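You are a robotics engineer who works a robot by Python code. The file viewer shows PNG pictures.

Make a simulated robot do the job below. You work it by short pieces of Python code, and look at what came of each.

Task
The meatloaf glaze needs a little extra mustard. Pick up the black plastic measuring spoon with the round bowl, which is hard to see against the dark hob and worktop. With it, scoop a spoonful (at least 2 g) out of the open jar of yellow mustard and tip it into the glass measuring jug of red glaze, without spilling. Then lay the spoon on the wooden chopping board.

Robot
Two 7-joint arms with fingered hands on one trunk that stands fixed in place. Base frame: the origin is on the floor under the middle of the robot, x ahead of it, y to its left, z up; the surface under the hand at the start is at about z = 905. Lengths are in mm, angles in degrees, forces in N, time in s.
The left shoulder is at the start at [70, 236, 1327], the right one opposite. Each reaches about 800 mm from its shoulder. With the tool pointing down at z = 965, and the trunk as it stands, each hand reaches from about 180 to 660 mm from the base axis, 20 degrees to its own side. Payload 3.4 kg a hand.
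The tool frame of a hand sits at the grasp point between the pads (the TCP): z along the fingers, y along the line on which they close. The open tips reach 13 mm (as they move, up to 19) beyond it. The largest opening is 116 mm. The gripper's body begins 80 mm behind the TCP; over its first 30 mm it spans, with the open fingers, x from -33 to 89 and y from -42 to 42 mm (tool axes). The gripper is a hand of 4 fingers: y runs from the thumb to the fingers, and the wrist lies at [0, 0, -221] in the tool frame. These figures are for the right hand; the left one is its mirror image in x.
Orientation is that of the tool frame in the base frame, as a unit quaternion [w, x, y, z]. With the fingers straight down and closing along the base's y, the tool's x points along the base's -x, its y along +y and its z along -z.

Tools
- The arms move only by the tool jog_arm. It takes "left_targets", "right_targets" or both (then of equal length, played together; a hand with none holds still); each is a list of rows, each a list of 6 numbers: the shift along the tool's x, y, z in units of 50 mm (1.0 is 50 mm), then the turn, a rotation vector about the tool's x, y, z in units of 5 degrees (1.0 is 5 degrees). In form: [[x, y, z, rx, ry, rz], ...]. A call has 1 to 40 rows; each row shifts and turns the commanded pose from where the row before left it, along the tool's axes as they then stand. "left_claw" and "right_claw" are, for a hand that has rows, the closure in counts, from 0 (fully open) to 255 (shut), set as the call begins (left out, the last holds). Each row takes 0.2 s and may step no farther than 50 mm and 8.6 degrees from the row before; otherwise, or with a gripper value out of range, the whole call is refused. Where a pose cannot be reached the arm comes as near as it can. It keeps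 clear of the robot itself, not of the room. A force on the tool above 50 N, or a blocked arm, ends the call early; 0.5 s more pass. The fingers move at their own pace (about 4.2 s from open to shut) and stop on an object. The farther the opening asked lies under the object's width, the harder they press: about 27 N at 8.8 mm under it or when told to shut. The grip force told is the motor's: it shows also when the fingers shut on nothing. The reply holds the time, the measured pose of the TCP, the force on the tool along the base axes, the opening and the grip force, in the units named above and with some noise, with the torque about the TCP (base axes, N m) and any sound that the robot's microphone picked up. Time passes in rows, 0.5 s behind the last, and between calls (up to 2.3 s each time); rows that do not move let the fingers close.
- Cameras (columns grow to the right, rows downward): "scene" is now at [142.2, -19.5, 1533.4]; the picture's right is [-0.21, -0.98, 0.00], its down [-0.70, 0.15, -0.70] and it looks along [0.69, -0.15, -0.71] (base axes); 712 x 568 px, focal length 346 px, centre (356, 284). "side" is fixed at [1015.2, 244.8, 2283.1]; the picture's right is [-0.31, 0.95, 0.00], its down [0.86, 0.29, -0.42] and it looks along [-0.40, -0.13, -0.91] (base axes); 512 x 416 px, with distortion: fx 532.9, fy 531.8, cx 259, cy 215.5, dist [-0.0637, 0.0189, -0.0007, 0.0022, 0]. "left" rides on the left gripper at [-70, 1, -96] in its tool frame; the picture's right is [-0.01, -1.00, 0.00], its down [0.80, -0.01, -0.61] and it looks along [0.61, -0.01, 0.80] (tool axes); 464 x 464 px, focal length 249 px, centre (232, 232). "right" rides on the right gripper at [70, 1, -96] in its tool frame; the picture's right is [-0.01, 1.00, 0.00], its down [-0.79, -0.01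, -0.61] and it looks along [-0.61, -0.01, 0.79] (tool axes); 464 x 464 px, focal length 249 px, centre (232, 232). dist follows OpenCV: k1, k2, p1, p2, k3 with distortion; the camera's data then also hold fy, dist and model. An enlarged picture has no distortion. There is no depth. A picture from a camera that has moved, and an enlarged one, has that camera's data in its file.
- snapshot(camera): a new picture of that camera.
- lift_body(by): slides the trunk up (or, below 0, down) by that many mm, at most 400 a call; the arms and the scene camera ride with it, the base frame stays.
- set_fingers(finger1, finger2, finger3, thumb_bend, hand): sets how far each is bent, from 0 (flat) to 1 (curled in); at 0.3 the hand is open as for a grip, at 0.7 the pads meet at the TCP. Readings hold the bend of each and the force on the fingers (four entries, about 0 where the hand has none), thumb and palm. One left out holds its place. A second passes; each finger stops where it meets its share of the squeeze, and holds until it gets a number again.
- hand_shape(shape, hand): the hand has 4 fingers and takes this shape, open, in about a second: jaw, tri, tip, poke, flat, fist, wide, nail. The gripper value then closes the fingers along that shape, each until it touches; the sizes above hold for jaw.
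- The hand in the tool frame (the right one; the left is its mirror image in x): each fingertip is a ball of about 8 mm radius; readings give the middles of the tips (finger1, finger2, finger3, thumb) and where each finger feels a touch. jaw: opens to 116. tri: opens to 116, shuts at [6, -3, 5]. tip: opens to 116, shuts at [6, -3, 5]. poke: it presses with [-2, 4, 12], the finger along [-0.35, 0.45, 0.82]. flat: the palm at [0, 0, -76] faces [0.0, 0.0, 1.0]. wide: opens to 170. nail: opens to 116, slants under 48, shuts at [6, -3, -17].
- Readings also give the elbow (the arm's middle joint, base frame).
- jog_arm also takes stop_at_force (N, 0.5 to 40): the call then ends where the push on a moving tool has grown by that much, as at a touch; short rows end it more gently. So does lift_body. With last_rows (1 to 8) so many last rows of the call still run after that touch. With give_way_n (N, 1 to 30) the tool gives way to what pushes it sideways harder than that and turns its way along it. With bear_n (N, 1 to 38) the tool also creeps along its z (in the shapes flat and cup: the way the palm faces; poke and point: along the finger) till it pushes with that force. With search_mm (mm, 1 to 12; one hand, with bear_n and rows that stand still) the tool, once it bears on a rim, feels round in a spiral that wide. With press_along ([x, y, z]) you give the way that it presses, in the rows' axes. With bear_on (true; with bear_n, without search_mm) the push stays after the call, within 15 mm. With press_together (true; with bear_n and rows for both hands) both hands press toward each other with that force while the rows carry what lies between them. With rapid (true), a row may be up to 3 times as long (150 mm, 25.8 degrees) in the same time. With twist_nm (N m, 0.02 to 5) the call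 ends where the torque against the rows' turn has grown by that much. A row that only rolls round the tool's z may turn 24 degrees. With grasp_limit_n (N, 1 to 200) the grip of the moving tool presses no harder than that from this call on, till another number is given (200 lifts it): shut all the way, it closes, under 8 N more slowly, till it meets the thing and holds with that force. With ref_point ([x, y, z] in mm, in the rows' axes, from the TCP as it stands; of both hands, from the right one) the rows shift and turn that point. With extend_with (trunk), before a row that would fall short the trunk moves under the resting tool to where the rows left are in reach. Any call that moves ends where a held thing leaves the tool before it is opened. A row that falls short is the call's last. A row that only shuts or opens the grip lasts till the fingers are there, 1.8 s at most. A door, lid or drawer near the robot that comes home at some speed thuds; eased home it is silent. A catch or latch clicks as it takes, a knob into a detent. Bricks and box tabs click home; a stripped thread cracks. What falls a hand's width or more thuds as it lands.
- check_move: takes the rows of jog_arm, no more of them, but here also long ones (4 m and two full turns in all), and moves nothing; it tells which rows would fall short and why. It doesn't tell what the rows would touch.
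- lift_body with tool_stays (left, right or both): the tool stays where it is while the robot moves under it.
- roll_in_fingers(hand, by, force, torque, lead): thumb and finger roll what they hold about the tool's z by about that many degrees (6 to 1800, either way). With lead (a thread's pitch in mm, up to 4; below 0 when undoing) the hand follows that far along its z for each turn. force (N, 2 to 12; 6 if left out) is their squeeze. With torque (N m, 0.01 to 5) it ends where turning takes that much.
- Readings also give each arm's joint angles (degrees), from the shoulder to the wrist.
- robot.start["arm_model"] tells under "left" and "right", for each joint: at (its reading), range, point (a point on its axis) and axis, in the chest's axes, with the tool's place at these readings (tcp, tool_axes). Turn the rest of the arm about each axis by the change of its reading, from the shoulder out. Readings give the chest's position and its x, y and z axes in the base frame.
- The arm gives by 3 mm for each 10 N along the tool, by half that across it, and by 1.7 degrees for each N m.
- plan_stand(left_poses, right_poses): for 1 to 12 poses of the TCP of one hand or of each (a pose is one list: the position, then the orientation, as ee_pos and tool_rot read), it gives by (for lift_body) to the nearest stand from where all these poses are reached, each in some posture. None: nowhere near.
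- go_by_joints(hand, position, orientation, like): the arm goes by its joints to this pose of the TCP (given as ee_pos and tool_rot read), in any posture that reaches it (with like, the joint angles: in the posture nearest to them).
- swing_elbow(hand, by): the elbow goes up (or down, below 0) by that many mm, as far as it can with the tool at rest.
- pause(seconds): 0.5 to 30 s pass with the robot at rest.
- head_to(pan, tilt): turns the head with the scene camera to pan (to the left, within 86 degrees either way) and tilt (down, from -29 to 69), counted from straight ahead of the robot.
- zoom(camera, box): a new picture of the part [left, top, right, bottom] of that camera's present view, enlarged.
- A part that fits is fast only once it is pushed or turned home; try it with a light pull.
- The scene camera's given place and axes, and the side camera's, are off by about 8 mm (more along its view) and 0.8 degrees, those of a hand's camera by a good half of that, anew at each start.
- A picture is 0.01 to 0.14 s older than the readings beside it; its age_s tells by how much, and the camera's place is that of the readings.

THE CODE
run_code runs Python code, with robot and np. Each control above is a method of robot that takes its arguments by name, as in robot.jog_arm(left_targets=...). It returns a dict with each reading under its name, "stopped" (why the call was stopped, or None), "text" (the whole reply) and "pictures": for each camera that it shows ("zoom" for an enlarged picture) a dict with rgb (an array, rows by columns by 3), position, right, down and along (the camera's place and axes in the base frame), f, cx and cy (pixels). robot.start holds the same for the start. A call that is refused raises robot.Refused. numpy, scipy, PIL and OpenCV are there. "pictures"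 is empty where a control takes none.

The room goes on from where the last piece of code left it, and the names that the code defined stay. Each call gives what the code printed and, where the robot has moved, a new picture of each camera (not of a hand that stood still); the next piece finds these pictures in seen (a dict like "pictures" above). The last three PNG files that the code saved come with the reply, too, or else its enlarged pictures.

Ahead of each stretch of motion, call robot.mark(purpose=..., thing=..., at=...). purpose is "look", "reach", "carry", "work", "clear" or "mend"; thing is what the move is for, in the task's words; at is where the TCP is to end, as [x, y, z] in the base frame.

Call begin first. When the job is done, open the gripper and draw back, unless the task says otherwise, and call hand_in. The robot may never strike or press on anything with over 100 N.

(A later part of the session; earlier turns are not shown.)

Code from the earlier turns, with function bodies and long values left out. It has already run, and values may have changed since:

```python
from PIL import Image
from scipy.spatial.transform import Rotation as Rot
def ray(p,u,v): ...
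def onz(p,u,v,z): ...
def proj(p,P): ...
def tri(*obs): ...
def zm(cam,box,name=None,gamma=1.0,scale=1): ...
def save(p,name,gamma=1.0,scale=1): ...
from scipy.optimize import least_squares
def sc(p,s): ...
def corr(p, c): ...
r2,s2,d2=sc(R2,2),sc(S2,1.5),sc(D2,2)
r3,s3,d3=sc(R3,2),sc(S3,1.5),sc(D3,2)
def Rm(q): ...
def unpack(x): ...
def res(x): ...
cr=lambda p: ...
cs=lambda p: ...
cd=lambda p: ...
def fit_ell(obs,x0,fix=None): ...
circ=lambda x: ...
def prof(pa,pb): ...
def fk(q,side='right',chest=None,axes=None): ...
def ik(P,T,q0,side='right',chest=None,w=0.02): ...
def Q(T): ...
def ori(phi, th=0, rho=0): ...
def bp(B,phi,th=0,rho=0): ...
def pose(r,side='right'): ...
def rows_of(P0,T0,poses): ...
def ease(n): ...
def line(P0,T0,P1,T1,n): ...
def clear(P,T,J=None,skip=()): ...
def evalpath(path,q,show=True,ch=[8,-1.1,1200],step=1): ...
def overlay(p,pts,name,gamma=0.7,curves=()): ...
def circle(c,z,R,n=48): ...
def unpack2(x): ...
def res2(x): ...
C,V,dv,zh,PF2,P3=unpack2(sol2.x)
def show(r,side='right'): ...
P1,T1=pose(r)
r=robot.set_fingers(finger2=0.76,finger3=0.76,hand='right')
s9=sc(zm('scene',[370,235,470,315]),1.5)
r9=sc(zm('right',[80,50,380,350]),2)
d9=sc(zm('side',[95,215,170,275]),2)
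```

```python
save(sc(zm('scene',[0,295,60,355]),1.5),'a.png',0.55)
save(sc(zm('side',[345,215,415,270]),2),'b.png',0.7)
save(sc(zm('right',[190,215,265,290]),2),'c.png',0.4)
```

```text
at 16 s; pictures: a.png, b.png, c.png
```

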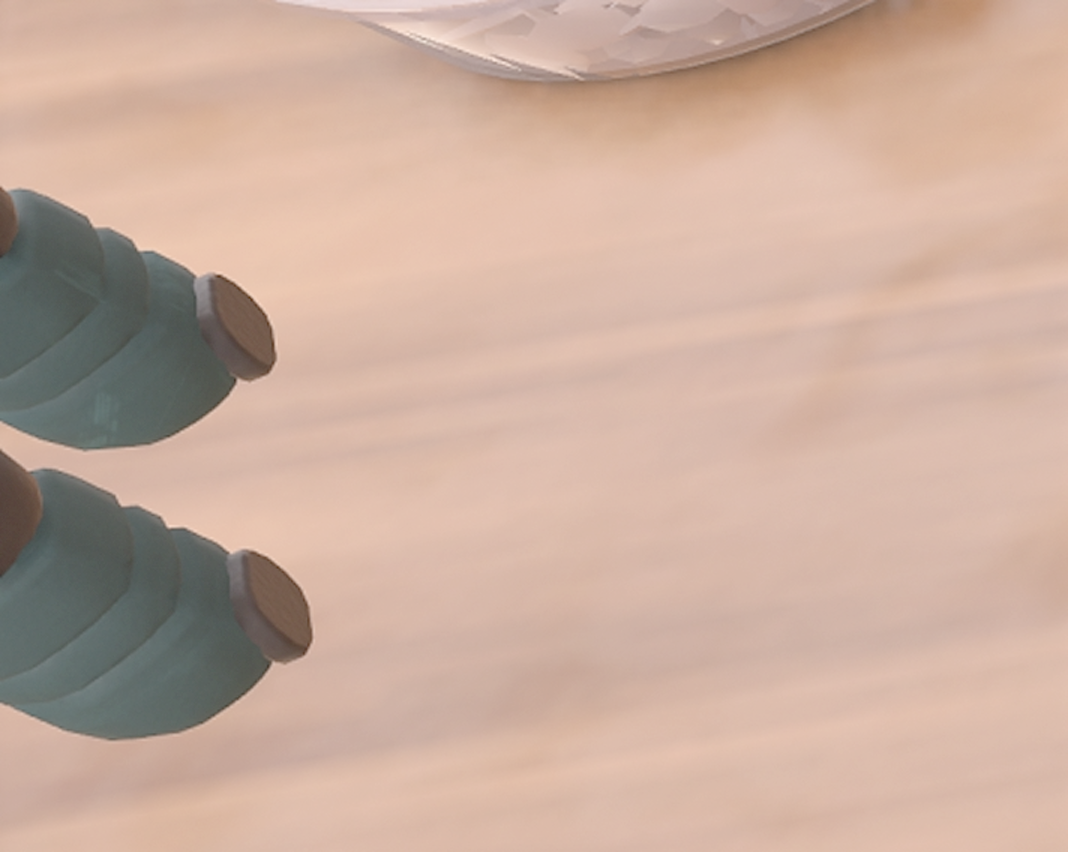

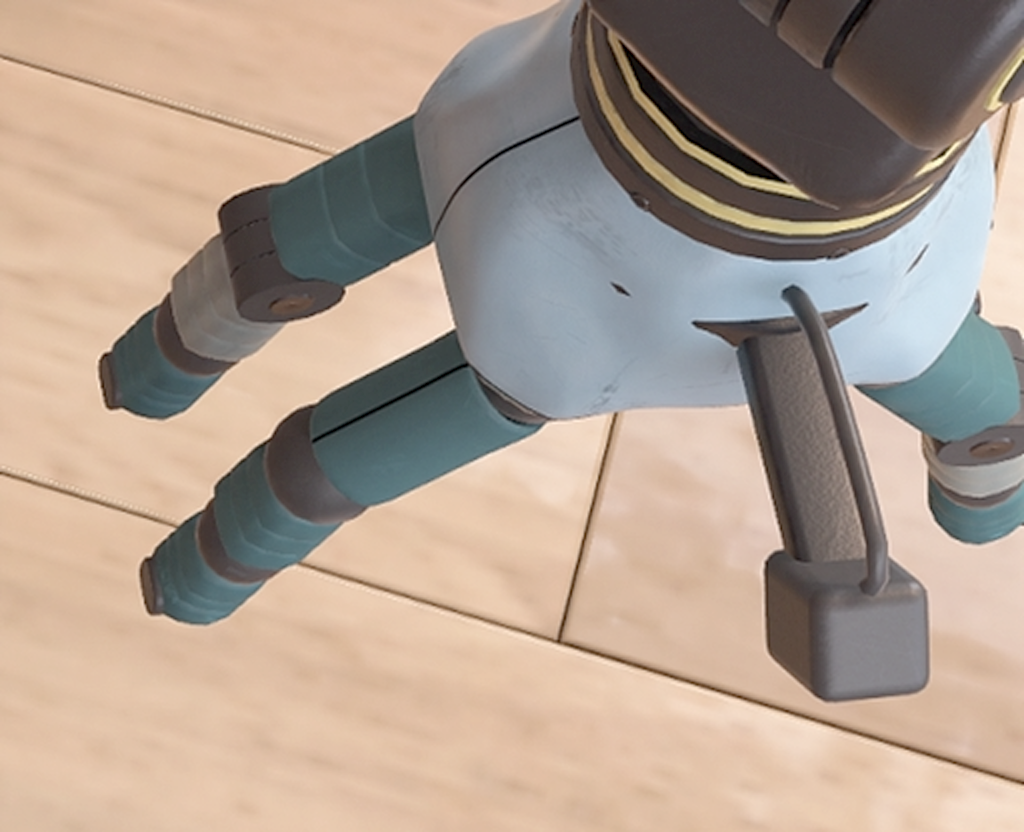

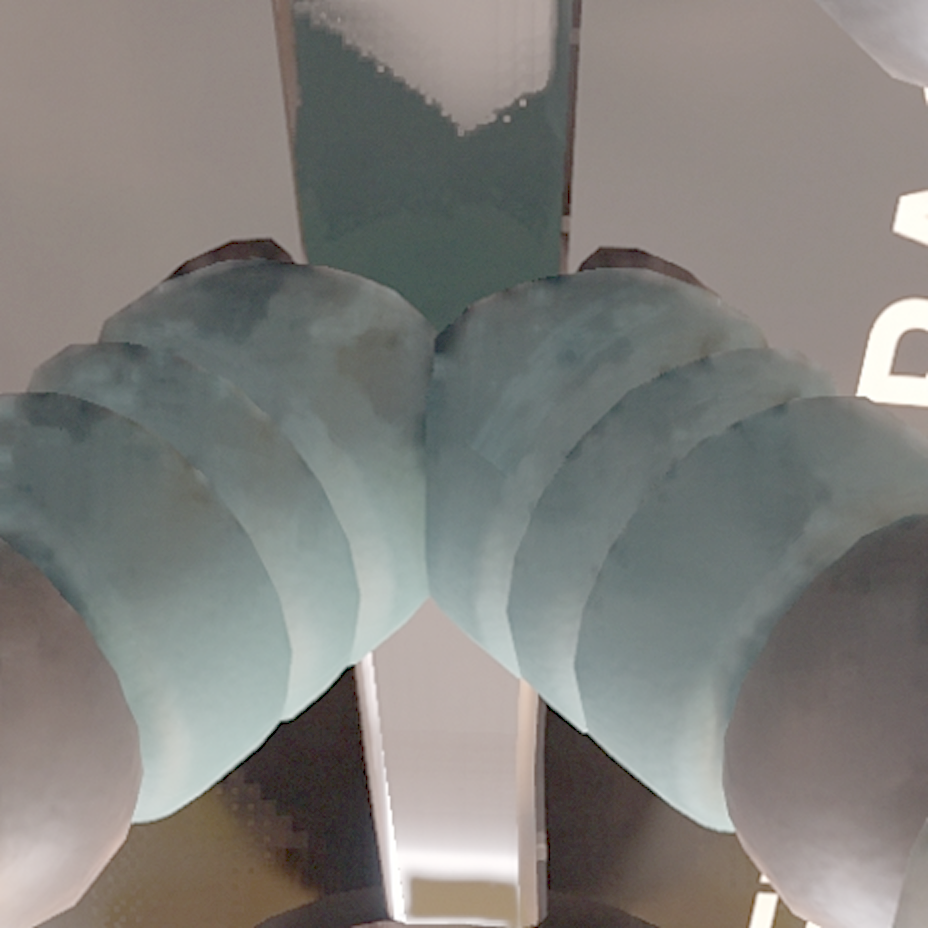

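```python
A0=sc(zm('right',[185,265,270,350]),2);E0=sc(zm('right',[180,50,265,135]),2)
r=robot.pause(seconds=2);show(r)
A1=sc(zm('right',[185,265,270,350]),2);E1=sc(zm('right',[180,50,265,135]),2)
def two(a,b,name,g=0.5):
    ga,gb=[(255*(x['rgb'].mean(2)/255)**g).astype(np.uint8) for x in(a,b)]
    Image.fromarray(np.stack([ga,gb,gb],2)).save(name)
two(A0,A1,'a.png');two(E0,E1,'b.png');save(A1,'c.png',0.6)
```

```text
stopped: None t 18.1
  ee_pos [613.4, -277.6, 935.6]
  tool_rot [-0.008, 0.745, -0.667, -0.006]
  force [0.0, -0.4, -1.3]
  mean force [0.01, 0.04, -0.17]
  torque [0.0, -0.01, -0.01]
  grip_width 0.1
  grasp_force 7.6
  bend [0.72, 0.72, 0.71, 0.68]
  finger forces [7.3, 0.1, 0.0, 0.0, 7.4, 0.1]
  fingertips [[19.5, 5.9, 2.0], [-19.7, 4.5, 0.8], [-19.3, -7.0, 2.6], [19.0, -7.5, 4.2]]
  touch [[22.0, 3.8, 8.6], None, None, [22.5, -5.9, 9.1]]
  joint angles [79.3, 31.8, -77.2, 52.1, -100.6, 89.3, 13.1]
  elbow [313.8, -354.1, 1168.6]
  chest [3.4, 1.7, 1204.5]
at 18 s; pictures: scene, side, a.png, b.png, c.png
```

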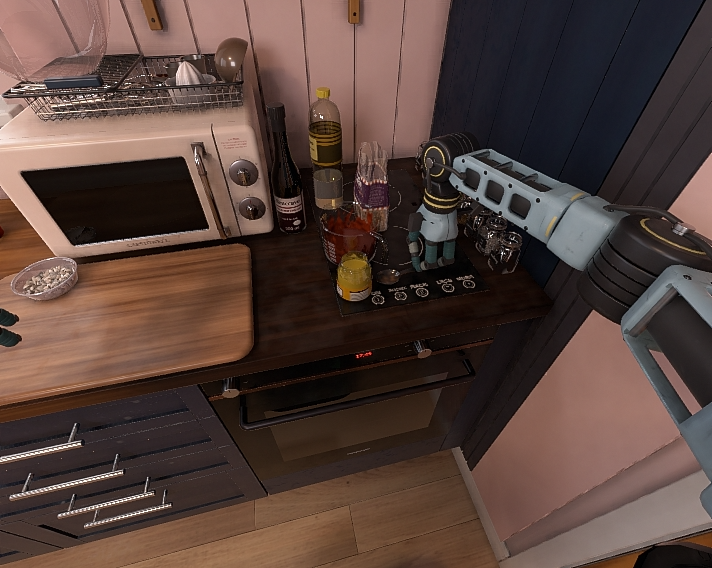

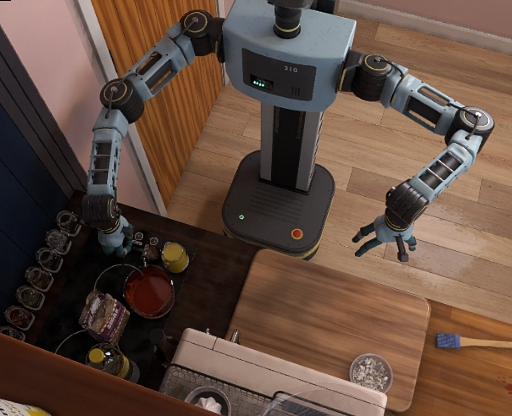

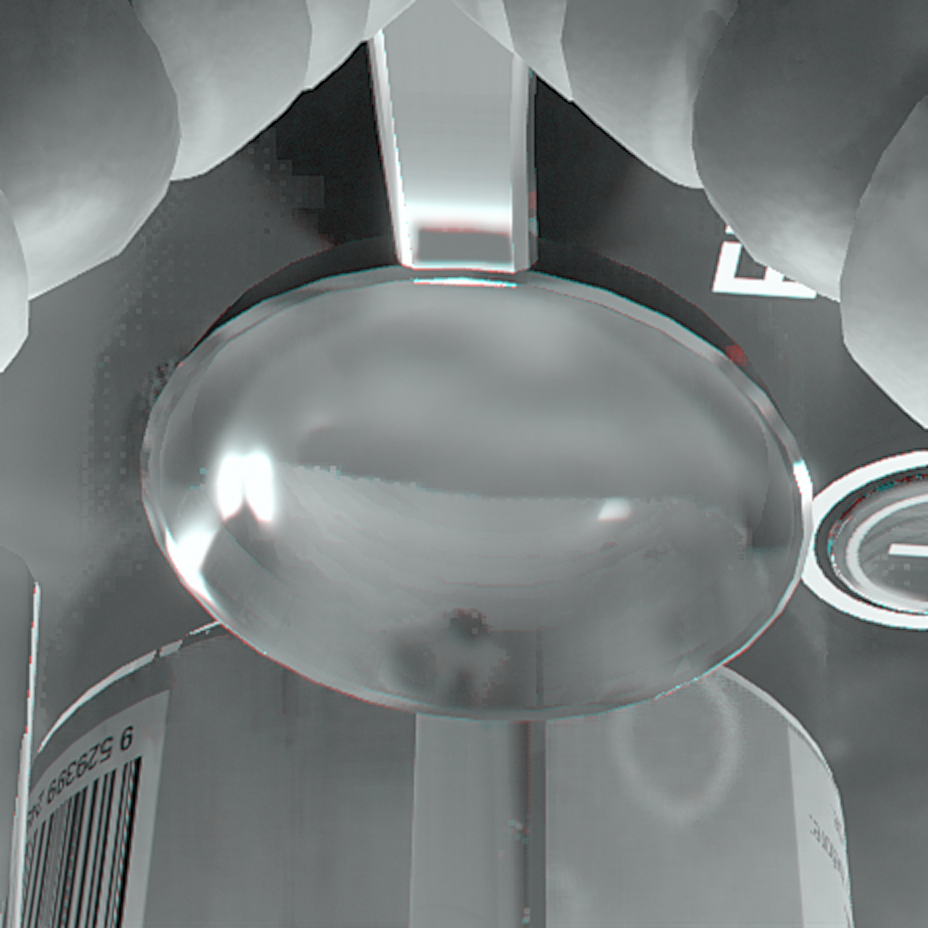

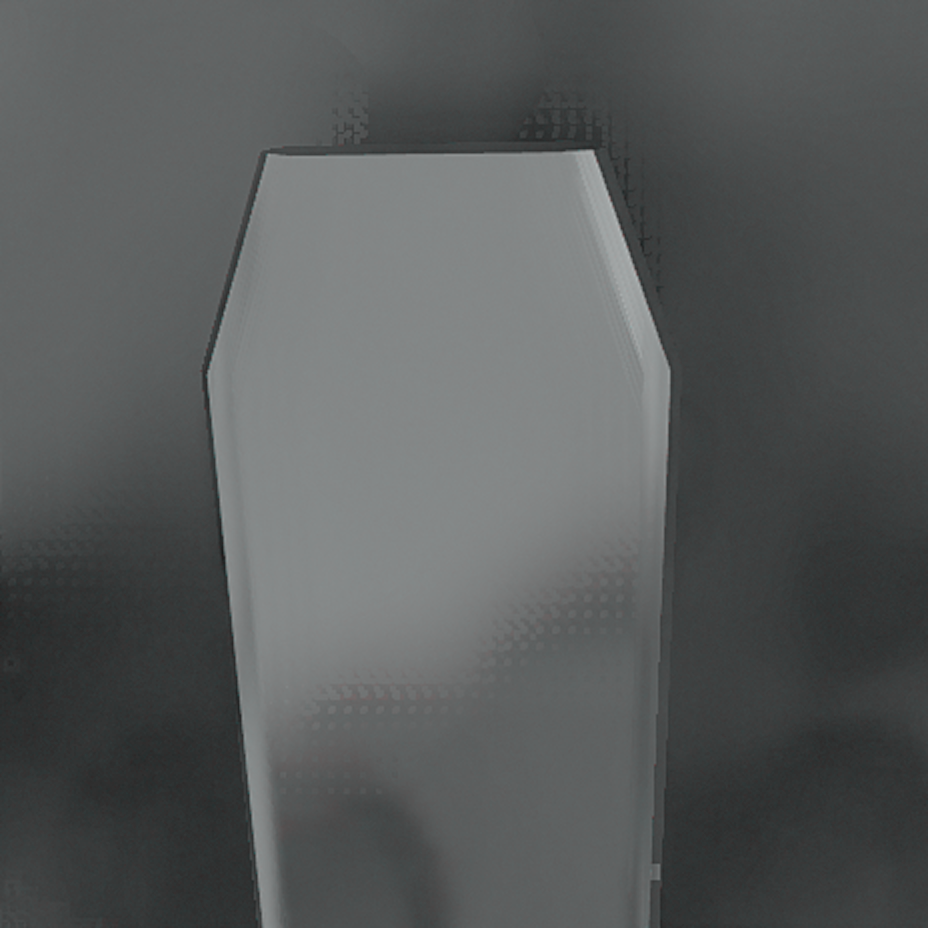

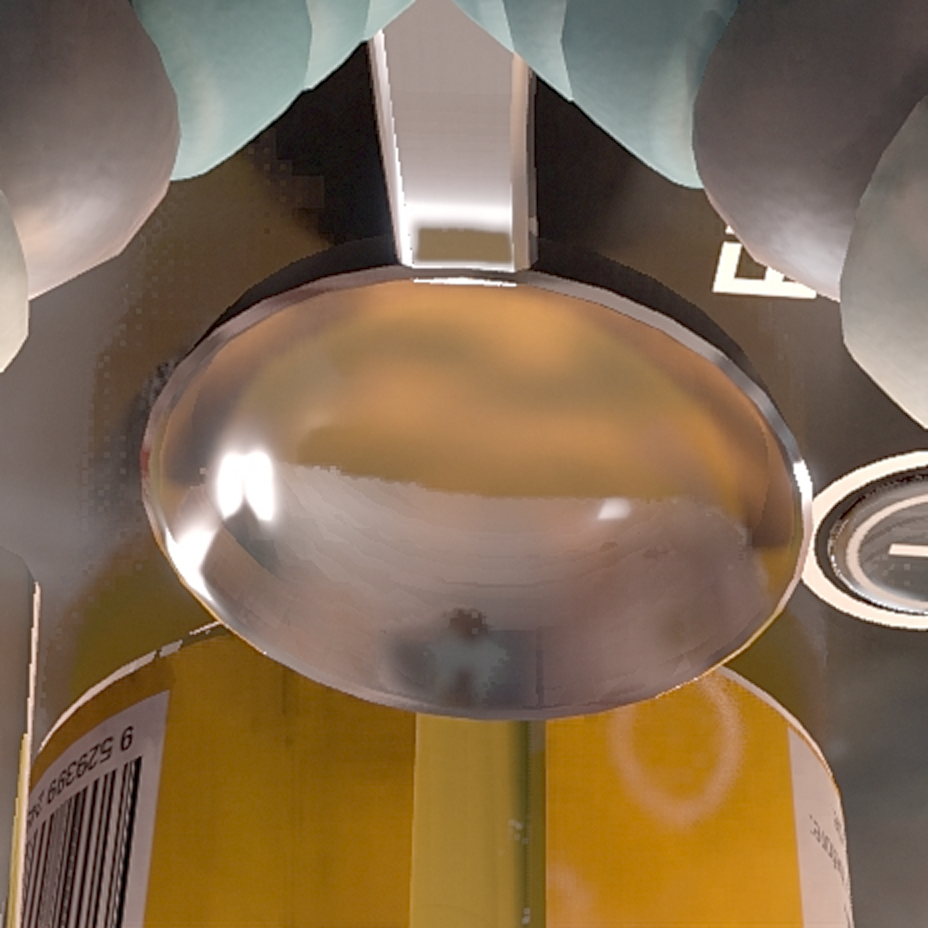

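```python
cr=lambda p:corr(p,C['r']);cs=lambda p:corr(p,C['s']);cd=lambda p:corr(p,C['d'])
def sdist(uv,q):
    a=uv[:-1];d=uv[1:]-a;t=np.clip(((q-a)*d).sum(1)/(d*d).sum(1),0,1);e=q-(a+t[:,None]*d);n=np.linalg.norm(e,axis=1);i=n.argmin()
    return n[i]*np.sign(d[i,0]*e[i,1]-d[i,1]*e[i,0])
tt=np.linspace(0,2*np.pi,181)
RIM=np.stack([25.2*np.cos(tt),21.0*np.sin(tt),0*tt],1)   # spoon frame: x to the tip, z the bowl's normal
def fit_bowl(obs,B0,M0,prior=8):
    def res(x):
        M=M0@Rot.from_rotvec(np.radians(x[3:6])).as_matrix();W=B0+x[:3]+RIM@M.T;r=[]
        for j,(p,pts) in enumerate(obs):
            k=np.linalg.norm(B0-p['position'])/p['f'];uv=proj(p,W)+x[6+2*j:8+2*j]/k
            r+=[sdist(uv,np.array(q,float))*k/0.25 for q in pts]
        return np.r_[r,x[3:6]/prior,x[6:]/0.6]
    s=least_squares(res,np.zeros(6+2*len(obs)));print('fit rms',np.sqrt(np.mean(s.fun**2))*0.25,'cam shifts',s.x[6:])
    return B0+s.x[:3],M0@Rot.from_rotvec(np.radians(s.x[3:6])).as_matrix()
def SM(phi,th=0,rho=0): return Rot.from_euler('ZYX',[phi,th,rho],degrees=True).as_matrix()
def ang(M): return Rot.from_matrix(M).as_euler('ZYX',degrees=True)
obs=[(cr(A1),[(142,470),(160,395),(215,328),(310,283),(420,267),(540,272),(650,303),(745,367),(800,450),(813,510),(790,605),(720,668),(620,708),(520,720),(415,712),(300,673),(215,617),(160,545)]),
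(cs(s9),[(64,450),(90,402),(150,372),(210,365),(270,377),(312,402),(327,435),(300,485),(235,515),(175,520),(105,501)]),
(cd(d9),[(654,510),(675,455),(725,420),(780,413),(840,433),(885,472),(902,520),(880,568),(820,603),(770,609),(720,597)])]
B,M=fit_bowl(obs,np.array([604,-194,928.]),SM(96,2,5))
P1,T1=pose(r);Bt=T1.T@(B-P1);Mt=T1.T@M
print(B,ang(M),Bt,Mt)
def fit_circ(obs,x0):
    def res(x):
        W=np.stack([x[0]+x[3]*np.cos(tt),x[1]+x[3]*np.sin(tt),x[2]+0*tt],1);r=[]
        for p,pts in obs:
            k=np.linalg.norm(x[:3]-p['position'])/p['f'];uv=proj(p,W);r+=[sdist(uv,np.array(q,float))*k for q in pts]
        return r
    s=least_squares(res,x0);return s.x,np.sqrt(np.mean(s.fun**2))
a,b,c=corr(r3,V['r']),corr(s3,V['s']),cd(d3)
print('inner rim',fit_circ([(a,[(332,600),(345,510),(400,420),(480,347),(570,305),(660,297),(780,370),(822,470),(800,580),(700,700),(600,770),(500,795),(365,730)]),(b,[(345,240),(380,310),(450,350),(520,360),(600,343),(670,293),(692,225),(660,150),(590,108),(520,97),(430,115),(365,170)]),(c,[(265,320),(290,420),(350,478),(430,495),(530,462),(600,390),(622,310),(590,220),(520,168),(440,156)])],np.array([601,-125,985,24.])))
print('neck bottom',fit_circ([(a,[(745,370),(760,460),(735,550),(670,640),(570,720),(480,750)]),(b,[(350,250),(400,195),(470,170),(560,168),(640,200),(685,250)]),(c,[(280,350),(320,260),(400,205),(480,192),(560,212)])],np.array([601,-125,975,24.])))
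print('mustard level',fit_circ([(a,[(198,560),(215,440),(270,345),(360,255),(460,195),(560,178),(225,680)]),(b,[(296,360),(320,440),(400,497),(520,518),(640,490),(720,420),(742,340)]),(c,[(260,500),(330,575),(450,604),(560,578),(660,490),(698,380)])],np.array([601,-125,962,31.])))
```

```text
fit rms 0.29616551282667564 cam shifts [ 0.63 -0.24 -0.2  -0.18  0.19  0.34]
[ 604.23 -195.44  926.85] [96.45  0.68  2.73] [-82.48   0.1   10.37] [[-1.    0.   -0.03]
 [ 0.    1.   -0.05]
 [ 0.03 -0.05 -1.  ]]
inner rim (array([ 601.99, -126.08,  984.95,   23.95]), np.float64(0.5127810212396281))
neck bottom (array([ 601.82, -125.82,  970.99,   24.33]), np.float64(0.3613982416394387))
mustard level (array([ 601.95, -125.94,  960.98,   31.35]), np.float64(0.3886704117084628))
at 18 s; pictures: none, as the robot has not moved
```

```python
JAR=np.array([601.9,-126.0]);JUG=np.array([718.8,-143.6])
pts=[]
for k in np.linspace(0,np.pi/2,7):
    for t in np.linspace(0,2*np.pi,48,endpoint=False): pts.append([25.2*np.cos(k)*np.cos(t),21*np.cos(k)*np.sin(t),-10.5*np.sin(k)])
for x in np.arange(-25,-142,-2.):
    zt=np.interp(-x,[25,36,46,141],[0,2,2,-8.3]);w=np.interp(-x,[25,135],[3.8,7.5])
    pts+=[[x,s*w,zt-dz] for s in(-1,1) for dz in(0,3)]
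for x in(-63.5,-101.5):
    pts+=[[x+dx,s*y,-5 if x>-70 else -7] for dx in(-5,5) for s in(-1,1) for y in(5,11)]+[[x+9,s*7,6] for s in(-1,1)]
SPN=np.array(pts)
PROF=np.array([[0,913],[31.3,913],[31.3,961],[29.5,965],[24,971],[24,985],[28,985],[28,971],[34,961],[34,906]])
def jar_clear(W):
    q=np.stack([np.hypot(W[:,0]-JAR[0],W[:,1]-JAR[1]),W[:,2]],1);best=np.full(len(q),1e9)
    for a,b in zip(PROF[:-1],PROF[1:]):
        d=b-a;t=np.clip((q-a)@d/(d@d),0,1);best=np.minimum(best,np.linalg.norm(q-a-t[:,None]*d,axis=1))
    ins=(q[:,1]<985)&(q[:,0]>np.interp(q[:,1],PROF[1:6,1],PROF[1:6,0]))&(q[:,0]<np.interp(q[:,1],[961,971],[34,28]))
    return float(np.min(np.where(ins,-best,best)))
def jp(u,z,th,phi=115): return np.r_[JAR+u*np.array([np.cos(np.radians(phi)),np.sin(np.radians(phi))]),z],SM(phi,th,0)
def jc(u,z,th):
    B,M=jp(u,z,th);return jar_clear(B+SPN@M.T)
ths=[10,20,25,30,35,40,45,50,55,60]
print('z  ',ths)
for z in range(996,939,-4):
    row=[]
    for th in ths:
        c,u=max((jc(u,z,th),u) for u in np.arange(-6,17,1.))
        row.append(f'{c:5.1f}@{u:3.0f}')
    print(z,' '.join(row))
```

```text
z   [10, 20, 25, 30, 35, 40, 45, 50, 55, 60]
996   6.4@ -5   6.8@ -6   6.9@ -6   6.6@ -6   6.3@ -6   6.0@ -6   5.8@ -5   5.6@ -5   5.5@ -4   5.3@ -5
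992   3.4@ -3   4.6@ -5   4.8@ -5   4.6@ -5   4.5@ -5   4.4@ -5   4.4@ -4   4.2@ -4   4.1@ -4   4.0@ -3
988   1.2@ -2   2.7@ -3   3.3@ -3   3.4@ -2   3.4@ -2   3.3@ -3   3.2@ -2   3.2@ -2   3.2@ -2   3.2@ -2
984  -0.0@ -1   1.3@ -1   2.2@ -1   2.9@ -1   3.0@  0   3.0@  0   3.0@  0   3.0@  0   3.0@  0   3.0@  0
980  -1.4@  0   0.3@  0   1.6@  0   2.5@  0   3.0@  0   3.0@  0   3.0@  0   3.0@  0   3.0@  0   3.0@  0
976  -1.4@  0  -0.4@  4   0.9@  3   2.0@  2   2.7@  1   3.0@  0   3.0@  0   3.0@  0   3.0@  0   3.0@  0
972  -1.3@  2  -1.2@  5   0.3@  8   1.5@  6   2.4@  3   3.0@  1   3.0@  0   3.0@  0   3.0@  0   3.0@  0
968  -1.2@ -6  -1.1@ 16  -1.2@ 11   0.6@  8   2.7@  8   3.2@  5   3.2@  2   3.2@  2   3.2@  2   3.2@  2
964  -0.6@ -2  -1.1@ -5  -1.3@ 13  -1.2@ 16   0.7@ 10   3.3@  8   4.4@  6   4.2@  4   4.1@  4   4.0@  3
960  -0.4@  5  -0.9@ -3  -1.1@ -6  -1.2@ -6  -1.1@ 14   1.6@ 10   4.3@  9   5.8@  7   5.5@  6   5.3@  5
956  -0.6@  6  -0.4@ -6  -0.4@ -3  -0.5@ -5  -0.9@ -5  -0.0@ 12   2.5@ 11   5.3@  9   7.4@  8   7.1@  6
952  -0.6@  7  -0.3@  1  -0.3@ -1  -0.3@ -5  -0.4@ -5  -1.0@ -5   0.7@ 12   4.1@ 11   6.7@  9   8.6@  7
948  -0.6@  3  -0.4@  8  -0.3@  4  -0.1@ -3  -0.2@ -3  -0.4@ -6  -0.6@ -6   2.1@ 13   5.4@ 11   7.5@  8
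944  -0.6@  3  -0.8@  6  -0.5@  8  -0.1@  4  -0.3@ -1  -0.5@ -6  -0.7@ -4   0.6@ 14   3.7@ 12   6.7@ 10
940  -0.6@  3  -0.8@  6  -0.8@  1  -0.4@  9  -0.1@  6  -0.4@  1  -0.6@  0  -0.9@ -6   0.1@ 10   3.5@ 14
at 18 s; pictures: none, as the robot has not moved
```

```python
from scipy.interpolate import PchipInterpolator,CubicSpline
print('jug handle low end',tri((corr(s2,V['s']),180,296),(corr(r2,V['r']),725,618)))
for z in(930,950,965): print(onz(corr(r2,V['r']),725,615,z),onz(cd(d2),452,460,z))
def tool(B,M): T=M@Mt.T;return np.array(B,float)-T@Bt,T
def spoon(P,T): return P+T@Bt,T@Mt
def keypath(keys,n,ts=None,e=True):
    K=np.array(keys,float)
    if ts is None: ts=np.r_[0,np.cumsum(np.linalg.norm(np.diff(K*[1,1,1,1.5,1.5,1.5],axis=0),axis=1))]
    ts=np.array(ts,float)/ts[-1]
    return PchipInterpolator(ts,K)(ease(n) if e else np.arange(1,n+1)/n)
def topath(K): return [tool(k[:3],SM(*k[3:])) for k in K]
P1,T1=pose(r);B,M=spoon(P1,T1)
K=keypath([np.r_[B,ang(M)],[594,-197,950,99,6,2],[589,-190,995,107,24,1],[594,-160,1022,117,45,0],[601.9,-126,1020,124,60,0]],20)
path=topath(K)
print([round(jar_clear(k[:3]+SPN@SM(*k[3:]).T),1) for k in K])
q=evalpath(path,np.array(r['right_joint angles']),ch=r['chest position'],step=3)
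def jk(u,z,th,phi): B,M=jp(u,z,th,phi);return np.r_[B,phi,th,0]
K2=keypath([jk(0,1020,60,124),jk(0,975,60,124),jk(3,952,60,124),jk(9,947,56,124),jk(11,952,50,123),jk(8,964,40.5,121),jk(0,978,36,118),jk(-2.5,989,24,114),jk(0,1004,0,106)],20)
evalpath(topath(K2),q,ch=r['chest position'],step=3)
rows=rows_of(P1,T1,path);print(np.abs(rows).max(0))
print(robot.check_move(right_targets=rows_of(P1,T1,path+topath(K2)))['text'])
```

```text
jug handle low end (array([ 632.55, -194.26,  933.  ]), [0.7, 0.7])
[ 632.43 -194.42  930.  ] [ 618.39 -216.62  930.  ]
[ 626.03 -197.19  950.  ] [ 624.22 -209.77  950.  ]
[ 621.23 -199.27  965.  ] [ 628.6  -204.63  965.  ]
[10.5, 10.9, 11.5, 12.2, 12.7, 12.8, 13.0, 16.4, 15.7, 14.0, 13.9, 15.7, 17.8, 17.5, 17.2, 17.5, 18.2, 18.4, 17.9, 17.4]
   0 [ 613. -278.  937.] tilt 1 [  80.   31.  -77.   50. -101.   89.   12.] 0.0 ('top', 13.6) 548
   3 [ 608. -278.  957.] tilt 2 [  81.   33.  -78.   56. -102.   92.   14.] 0.0 ('top', 32.6) 537
   6 [ 607. -273.  996.] tilt 11 [  86.   32.  -81.   62. -107.   96.   16.] 0.0 ('jugh', 39.6) 524
   9 [ 611. -255. 1044.] tilt 25 [  92.   28.  -86.   68. -115.  102.   17.] 0.0 ('jugh', 52.8) 511
   12 [ 617. -216. 1083.] tilt 41 [  97.   22.  -92.   73. -123.  105.   18.] 0.0 ('jugh2', 71.5) 499
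   15 [ 620. -179. 1093.] tilt 52 [  98.   15.  -97.   75. -130.  107.   20.] 0.0 ('jug', 72.9) 494
   18 [ 621. -157. 1095.] tilt 58 [  98.   12. -100.   75. -134.  107.   21.] 0.0 ('jug', 73.3) 494
   19 [ 621. -155. 1096.] tilt 58 [  98.   11. -100.   75. -134.  107.   21.] 0.0 ('jug', 73.3) 494
   0 [ 621. -155. 1094.] tilt 58 [  98.   11. -100.   75. -134.  107.   21.] 0.0 ('jug', 72.0) 494
   3 [ 621. -155. 1076.] tilt 58 [  96.   11. -101.   75. -135.  106.   22.] 0.0 ('jug', 54.8) 494
   6 [ 621. -155. 1042.] tilt 58 [  93.   11. -103.   74. -136.  105.   25.] 0.0 ('jug', 26.0) 496
   9 [ 623. -160. 1021.] tilt 45 [  91.   14.  -97.   71. -129.  100.   22.] 0.0 ('jarneck', 8.4) 503
   12 [ 632. -187. 1033.] tilt 30 [  91.   17.  -88.   62. -119.   98.   15.] 0.0 ('jug', 19.9) 524
   15 [ 629. -203. 1022.] tilt 10 [  89.   21.  -79.   53. -108.   96.   10.] 0.0 ('jugh2', 16.3) 542
   18 [ 625. -206. 1013.] tilt 3 [  86.   23.  -75.   50. -101.   95.    9.] 0.0 ('jugh2', 12.9) 547
   19 [ 624. -206. 1012.] tilt 3 [  86.   23.  -74.   50. -101.   95.    9.] 0.0 ('jugh2', 12.7) 548
[0.11 0.16 0.36 0.34 1.03 0.48]
every row is in reach
right fingertips at the last pose, as now bent (base frame): [[625.0, -225.0, 1009.0], [615.0, -188.0, 1011.0], [627.0, -185.0, 1011.0], [637.0, -222.0, 1009.0]]
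at 18 s; pictures: scene, side
```

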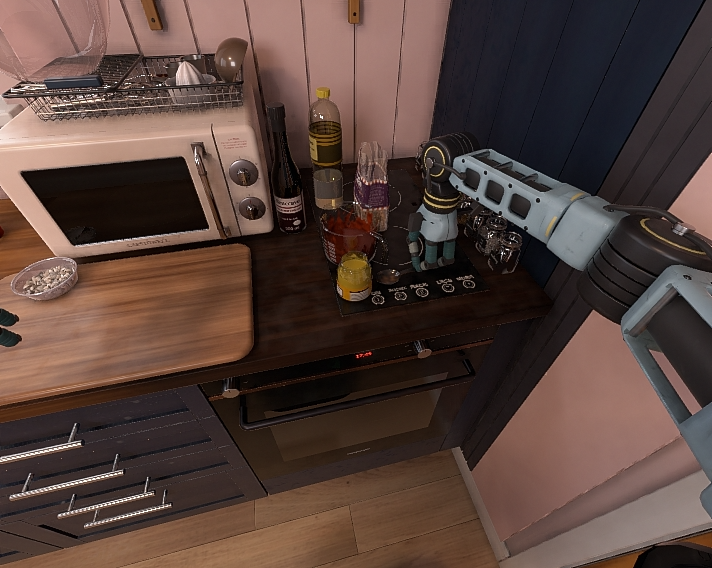

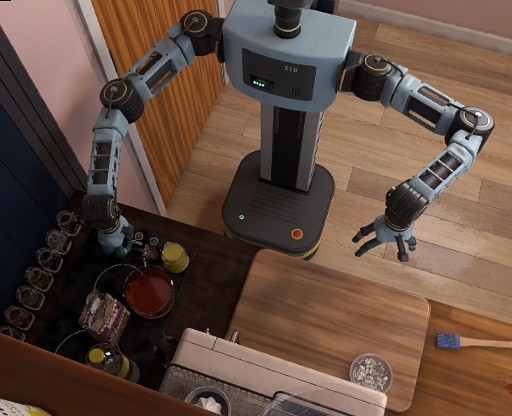

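```python
K=keypath([np.r_[B,ang(M)],[597,-196.5,934,97,1.5,2.5],[589,-197,957,100,8,2],[588,-189,996,108,26,1],[594,-158,1021,118,47,0],[600,-134,1019,123,57,0],[601.9,-126,1011,124,60,0]],22)
path=topath(K)
print([round(jar_clear(k[:3]+SPN@SM(*k[3:]).T),1) for k in K])
robot.mark(purpose='carry',thing='black plastic measuring spoon',at=[float(v) for v in path[-1][0]])
r=robot.jog_arm(right_targets=rows_of(P1,T1,path));show(r)
P1,T1=pose(r);B,M=spoon(P1,T1);print(B,ang(M),path[-1][0])
def look(X,half=55,g=0.8,ov=True,cams=('right','scene','side')):
    out=[];P1,T1=pose(r);B,M=spoon(P1,T1)
    for cam,cf,s,nm in(('right',cr,2,'a.png'),('scene',cs,1.5,'b.png'),('side',cd,2,'c.png')):
        if cam not in cams: continue
        p=cf(robot.snapshot(camera=cam)['pictures'][cam]);u,v=proj(p,X);h=half*p['f']/((X-p['position'])@p['along'])
        H,W=p['rgb'].shape[:2]
        z=cf(sc(zm(cam,[int(max(0,u-h*W/H)),int(max(0,v-h)),int(min(W,u+h*W/H)),int(min(H,v+h))]),s));out.append(z)
        overlay(z,[],nm,g,curves=[circle(JAR,985,24,24),(B+RIM@M.T)[::8]] if ov else [])
    return out
a,b,c=look(np.r_[JAR,995.])
```

```text
[10.5, 10.9, 11.6, 12.1, 12.9, 13.6, 13.8, 14.2, 17.0, 15.8, 13.7, 12.8, 13.6, 15.6, 16.4, 15.8, 16.0, 16.5, 16.1, 13.7, 11.9, 11.4]
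stopped: None t 23.0
  ee_pos [621.0, -154.4, 1088.8]
  tool_rot [0.207, 0.777, -0.4, 0.441]
  force [-0.2, 0.8, 0.0]
  mean force None
  torque [0.02, -0.03, -0.04]
  grip_width 0.1
  grasp_force 7.5
  bend [0.72, 0.72, 0.71, 0.68]
  finger forces [7.4, 0.0, 0.0, 0.0, 7.3, 0.0]
  fingertips [[19.5, 5.9, 2.0], [-19.7, 4.5, 0.8], [-19.3, -7.0, 2.6], [19.0, -7.5, 4.2]]
  touch [[22.4, 3.5, 8.4], None, None, [22.8, -6.6, 9.6]]
  joint angles [102.1, 10.6, -106.5, 76.3, -127.8, 104.7, 25.0]
  elbow [340.4, -258.2, 1254.7]
  chest [3.9, 1.9, 1204.3]
[ 602.23 -125.27 1013.23] [123.68  60.02  -0.4 ] [ 620.88 -155.01 1086.56]
at 23 s; pictures: scene, right, side, a.png, b.png, c.png
```

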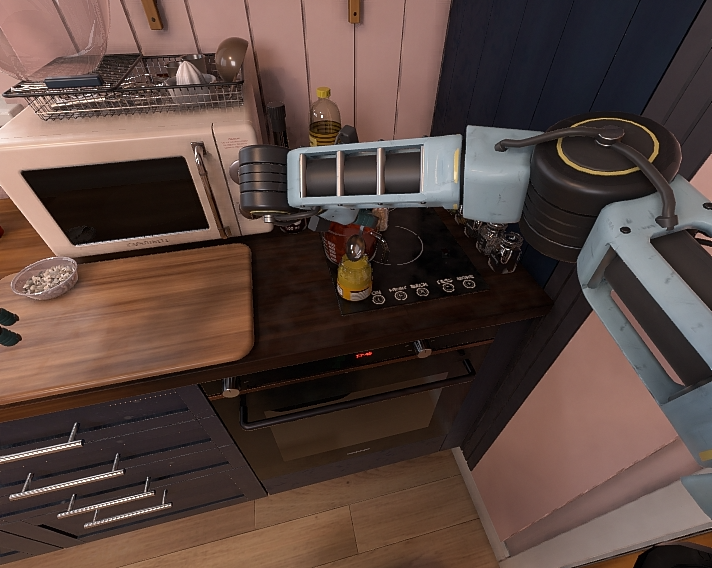

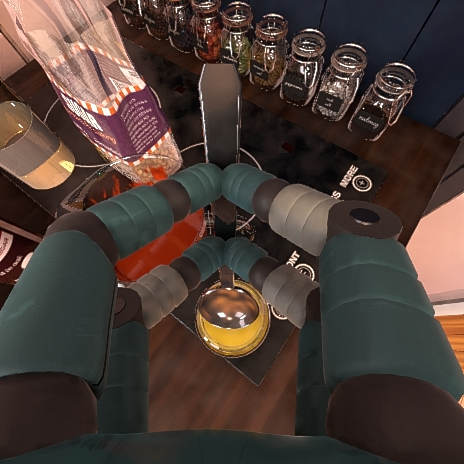

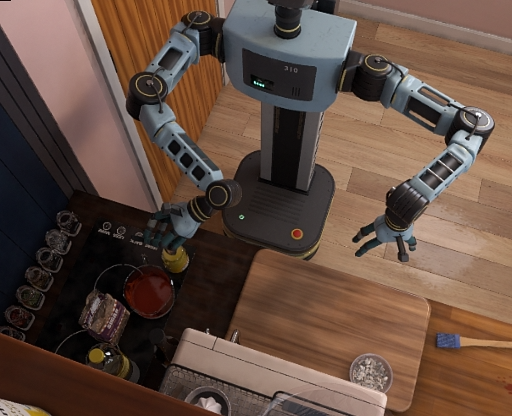

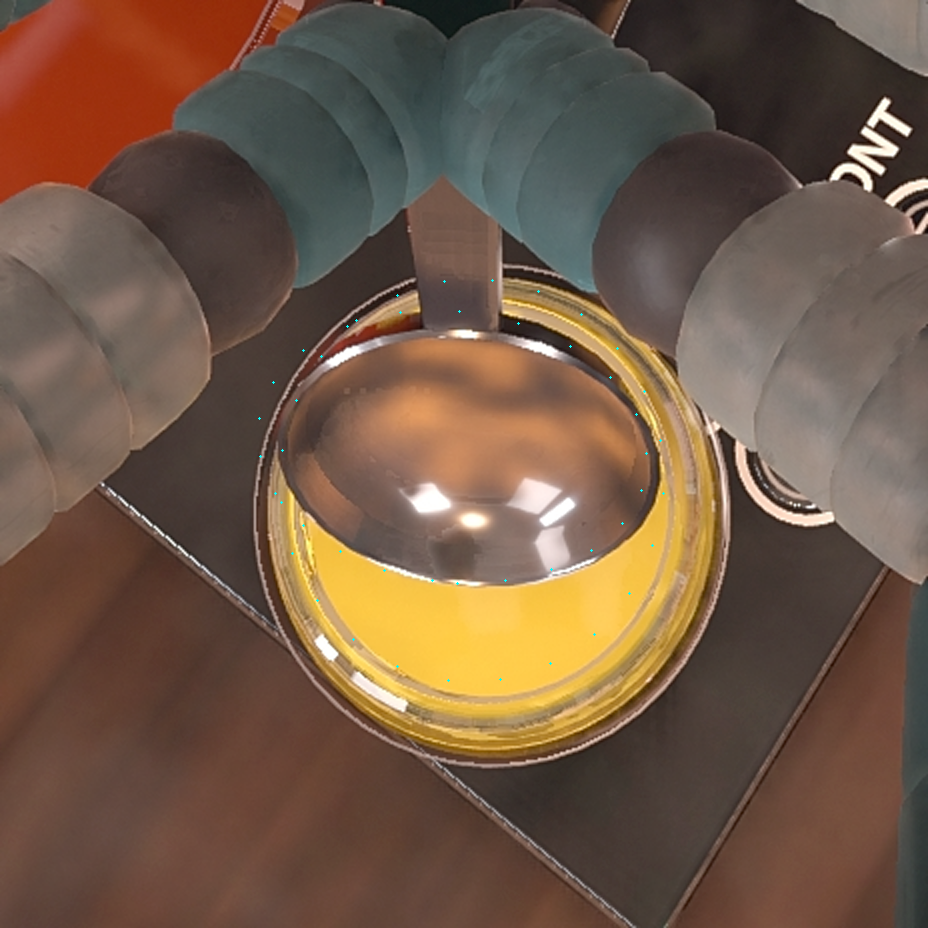

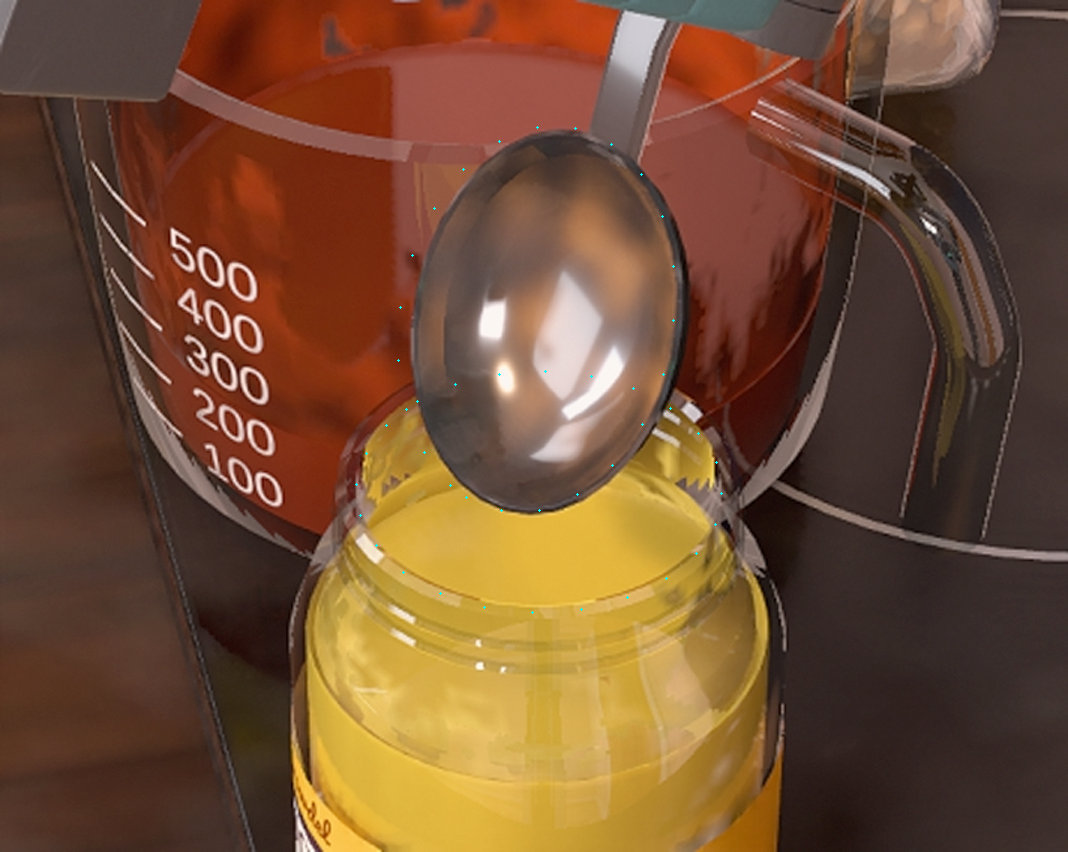

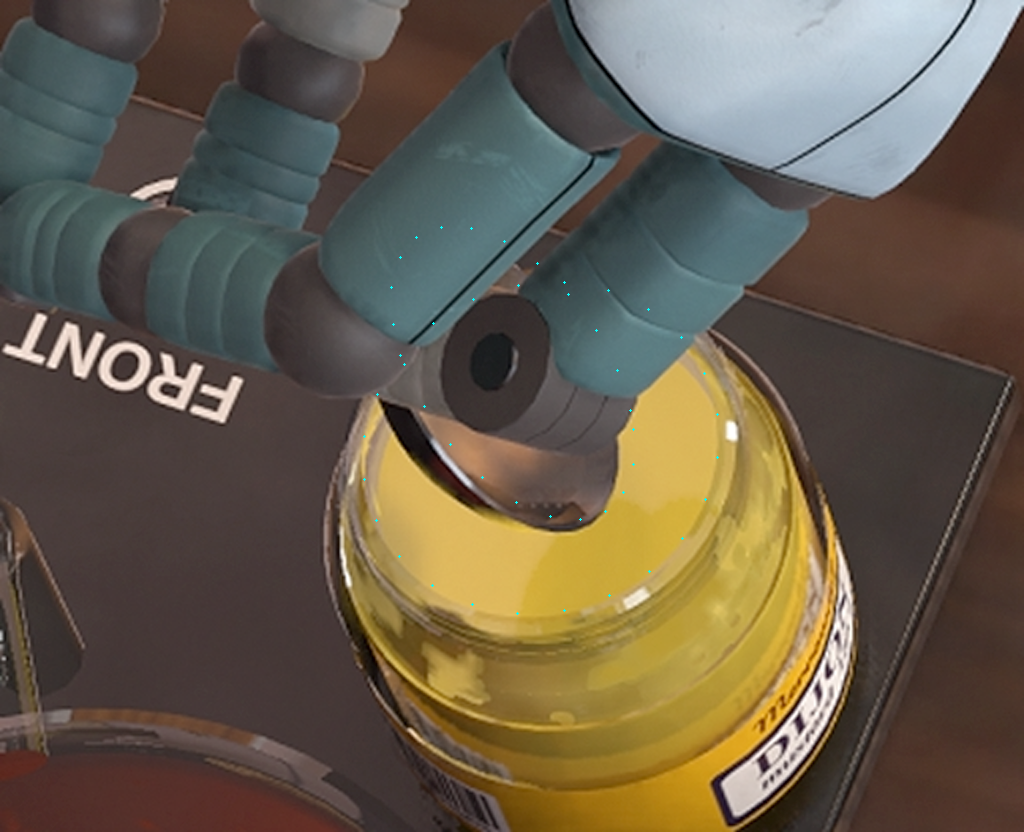

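```python
def anchor(p,sets):
    def mk(x):
        q=dict(p);d=np.r_[JAR,975]-p['position'];d/=np.linalg.norm(d);e1=np.cross(p['down'],d);e1/=np.linalg.norm(e1);e2=np.cross(d,e1)
        q['position']=p['position']+e1*x[0]+e2*x[1];return q
    def res(x):
        q=mk(x);k=np.linalg.norm(np.r_[JAR,975]-q['position'])/q['f'];r=[]
        for (z,R),pts in sets:
            uv=proj(q,np.stack([JAR[0]+R*np.cos(tt),JAR[1]+R*np.sin(tt),z+0*tt],1));r+=[sdist(uv,np.array(w,float))*k for w in pts]
        return r
    s=least_squares(res,[0,0.]);q=mk(s.x);print('anchor',q['position']-p['position'],np.sqrt(np.mean(s.fun**2)));return q
a2=anchor(a,[((971,24.3),[(310,550),(330,620),(380,675),(480,698),(570,680),(635,625),(665,540)]),((961,34),[(254,510),(280,635),(360,725),(490,767),(620,730),(705,630),(730,520),(290,375),(370,292),(520,265)])])
b2=anchor(b,[((985,24),[(380,550),(450,592),(540,604),(620,591),(690,548),(715,480),(362,470),(385,420),(700,430)]),((961,31.35),[(307,620),(335,705),(420,762),(540,782),(660,755),(740,695),(767,610)])])
c2=anchor(c,[((985,24),[(380,520),(430,590),(530,620),(630,590),(700,520),(720,440)]),((961,31.35),[(350,570),(400,665),(500,722),(600,727),(700,680),(770,600),(797,500)])])
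pa=[(279,450),(295,392),(350,347),(420,330),(500,331),(580,358),(640,410),(660,470),(640,530),(580,570),(490,586),(400,572),(315,522)]
pb=[(412,340),(425,250),(465,180),(530,136),(590,135),(650,180),(682,250),(689,320),(670,405),(615,480),(535,514),(470,490),(428,425)]
pc=[(380,402),(420,465),(480,510),(560,531),(600,516),(618,470)]
Bm,Mm=fit_bowl([(a2,pa),(b2,pb),(c2,pc)],B,M);print(Bm,ang(Mm),Bm-B)
Bh,Mh=fit_bowl([(a,pa)],B,M);print('hand only',T1.T@(Bh-P1),ang(Mh))
```

```text
anchor [ 2.69 -1.29  0.21] 0.760434629946817
anchor [-0.54 -0.21 -0.53] 0.35541960592355154
anchor [-0.26 -0.62  0.26] 0.3635299046218931
fit rms 0.36836868429019093 cam shifts [ 0.32  1.18  0.01 -1.32 -1.16 -0.28]
[ 603.97 -127.8  1008.13] [138.41  59.05  10.7 ] [ 1.74 -2.53 -5.1 ]
fit rms 0.0711729858732453 cam shifts [ 0. -0.]
hand only [-85.7    1.97  11.39] [124.6   61.04   1.28]
at 23 s; pictures: none, as the robot has not moved
```

```python
Pq,Tq=np.array([613.4,-277.6,935.6]),Rm([-0.008,0.745,-0.667,-0.006])
Bh0,Mh0=fit_bowl(obs[:1],*spoon(Pq,Tq));print('before, hand only',Tq.T@(Bh0-Pq),ang(Mh0))
def moved(p,P,x):
    R=Rot.from_rotvec(np.radians(x[3:])).as_matrix();q=dict(p);q['position']=P+x[:3]+R@(p['position']-P)
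    for k in('right','down','along'):q[k]=R@p[k]
    return q
def joint(a,jsets,pa,others,B,M,P1,extra=()):
    def un(x): return moved(a,P1,x[:6]),B+x[6:9],M@Rot.from_rotvec(np.radians(x[9:12])).as_matrix()
    def res(x):
        q,Bx,Mx=un(x);r=[]
        for i,((z,R),pts) in enumerate(jsets):
            R=R+x[13+i];k=np.linalg.norm(np.r_[JAR,z]-q['position'])/q['f']
            uv=proj(q,np.stack([JAR[0]+R*np.cos(tt),JAR[1]+R*np.sin(tt),z+0*tt],1));r+=[sdist(uv,np.array(w,float))*k/.4 for w in pts]
        for X,u,v in extra: r+=list((proj(q,X)-[u,v])*np.linalg.norm(X-q['position'])/q['f']/.6)
        W=Bx+(RIM*(1+x[12]/100))@Mx.T
        for p,pts,s in [(q,pa,.3)]+others:
            k=np.linalg.norm(B-p['position'])/p['f'];uv=proj(p,W);r+=[sdist(uv,np.array(w,float))*k/s for w in pts]
        return np.r_[r,x[:3]/1.5,x[3:6]/.5,x[9:12]/[3,2,1],x[12]/1.5,x[13:]/.7]
    s=least_squares(res,np.zeros(13+len(jsets)));print('x',s.x,'rms',np.sqrt(np.mean(s.fun**2)));return un(s.x)
js=[((971,24.3),[(310,550),(330,620),(380,675),(480,698),(570,680),(635,625),(665,540)]),((961,34),[(254,510),(280,635),(360,725),(490,767),(620,730),(705,630),(730,520),(290,375),(370,292),(520,265)])]
a3,Bm,Mm=joint(a,js,pa,[(b2,pb,.6),(c2,pc,.6)],B,M,P1)
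print(Bm,ang(Mm),'along,lat',SM(124).T@(Bm-np.r_[JAR,0]))
for p,n in((a3,'a.png'),(b2,'b.png'),(c2,'c.png')): overlay(p,[],n,0.8,[circle(JAR,985,24),circle(JAR,961,34),(Bm+RIM@Mm.T)[::4]])
```

```text
fit rms 0.10807560985360366 cam shifts [ 0. -0.]
before, hand only [-80.93   0.74   9.52] [96.98  1.34  3.42]
x [ 4.02 -3.38  1.05  0.84  0.62 -0.09  1.48 -2.62 -3.12  1.02 -0.36  0.63
  0.49  0.3  -0.53] rms 1.0382537030807546
[ 603.72 -127.89 1010.12] [124.92  59.65   1.69] along,lat [  -2.58   -0.45 1010.12]
at 23 s; pictures: a.png, b.png, c.png
```

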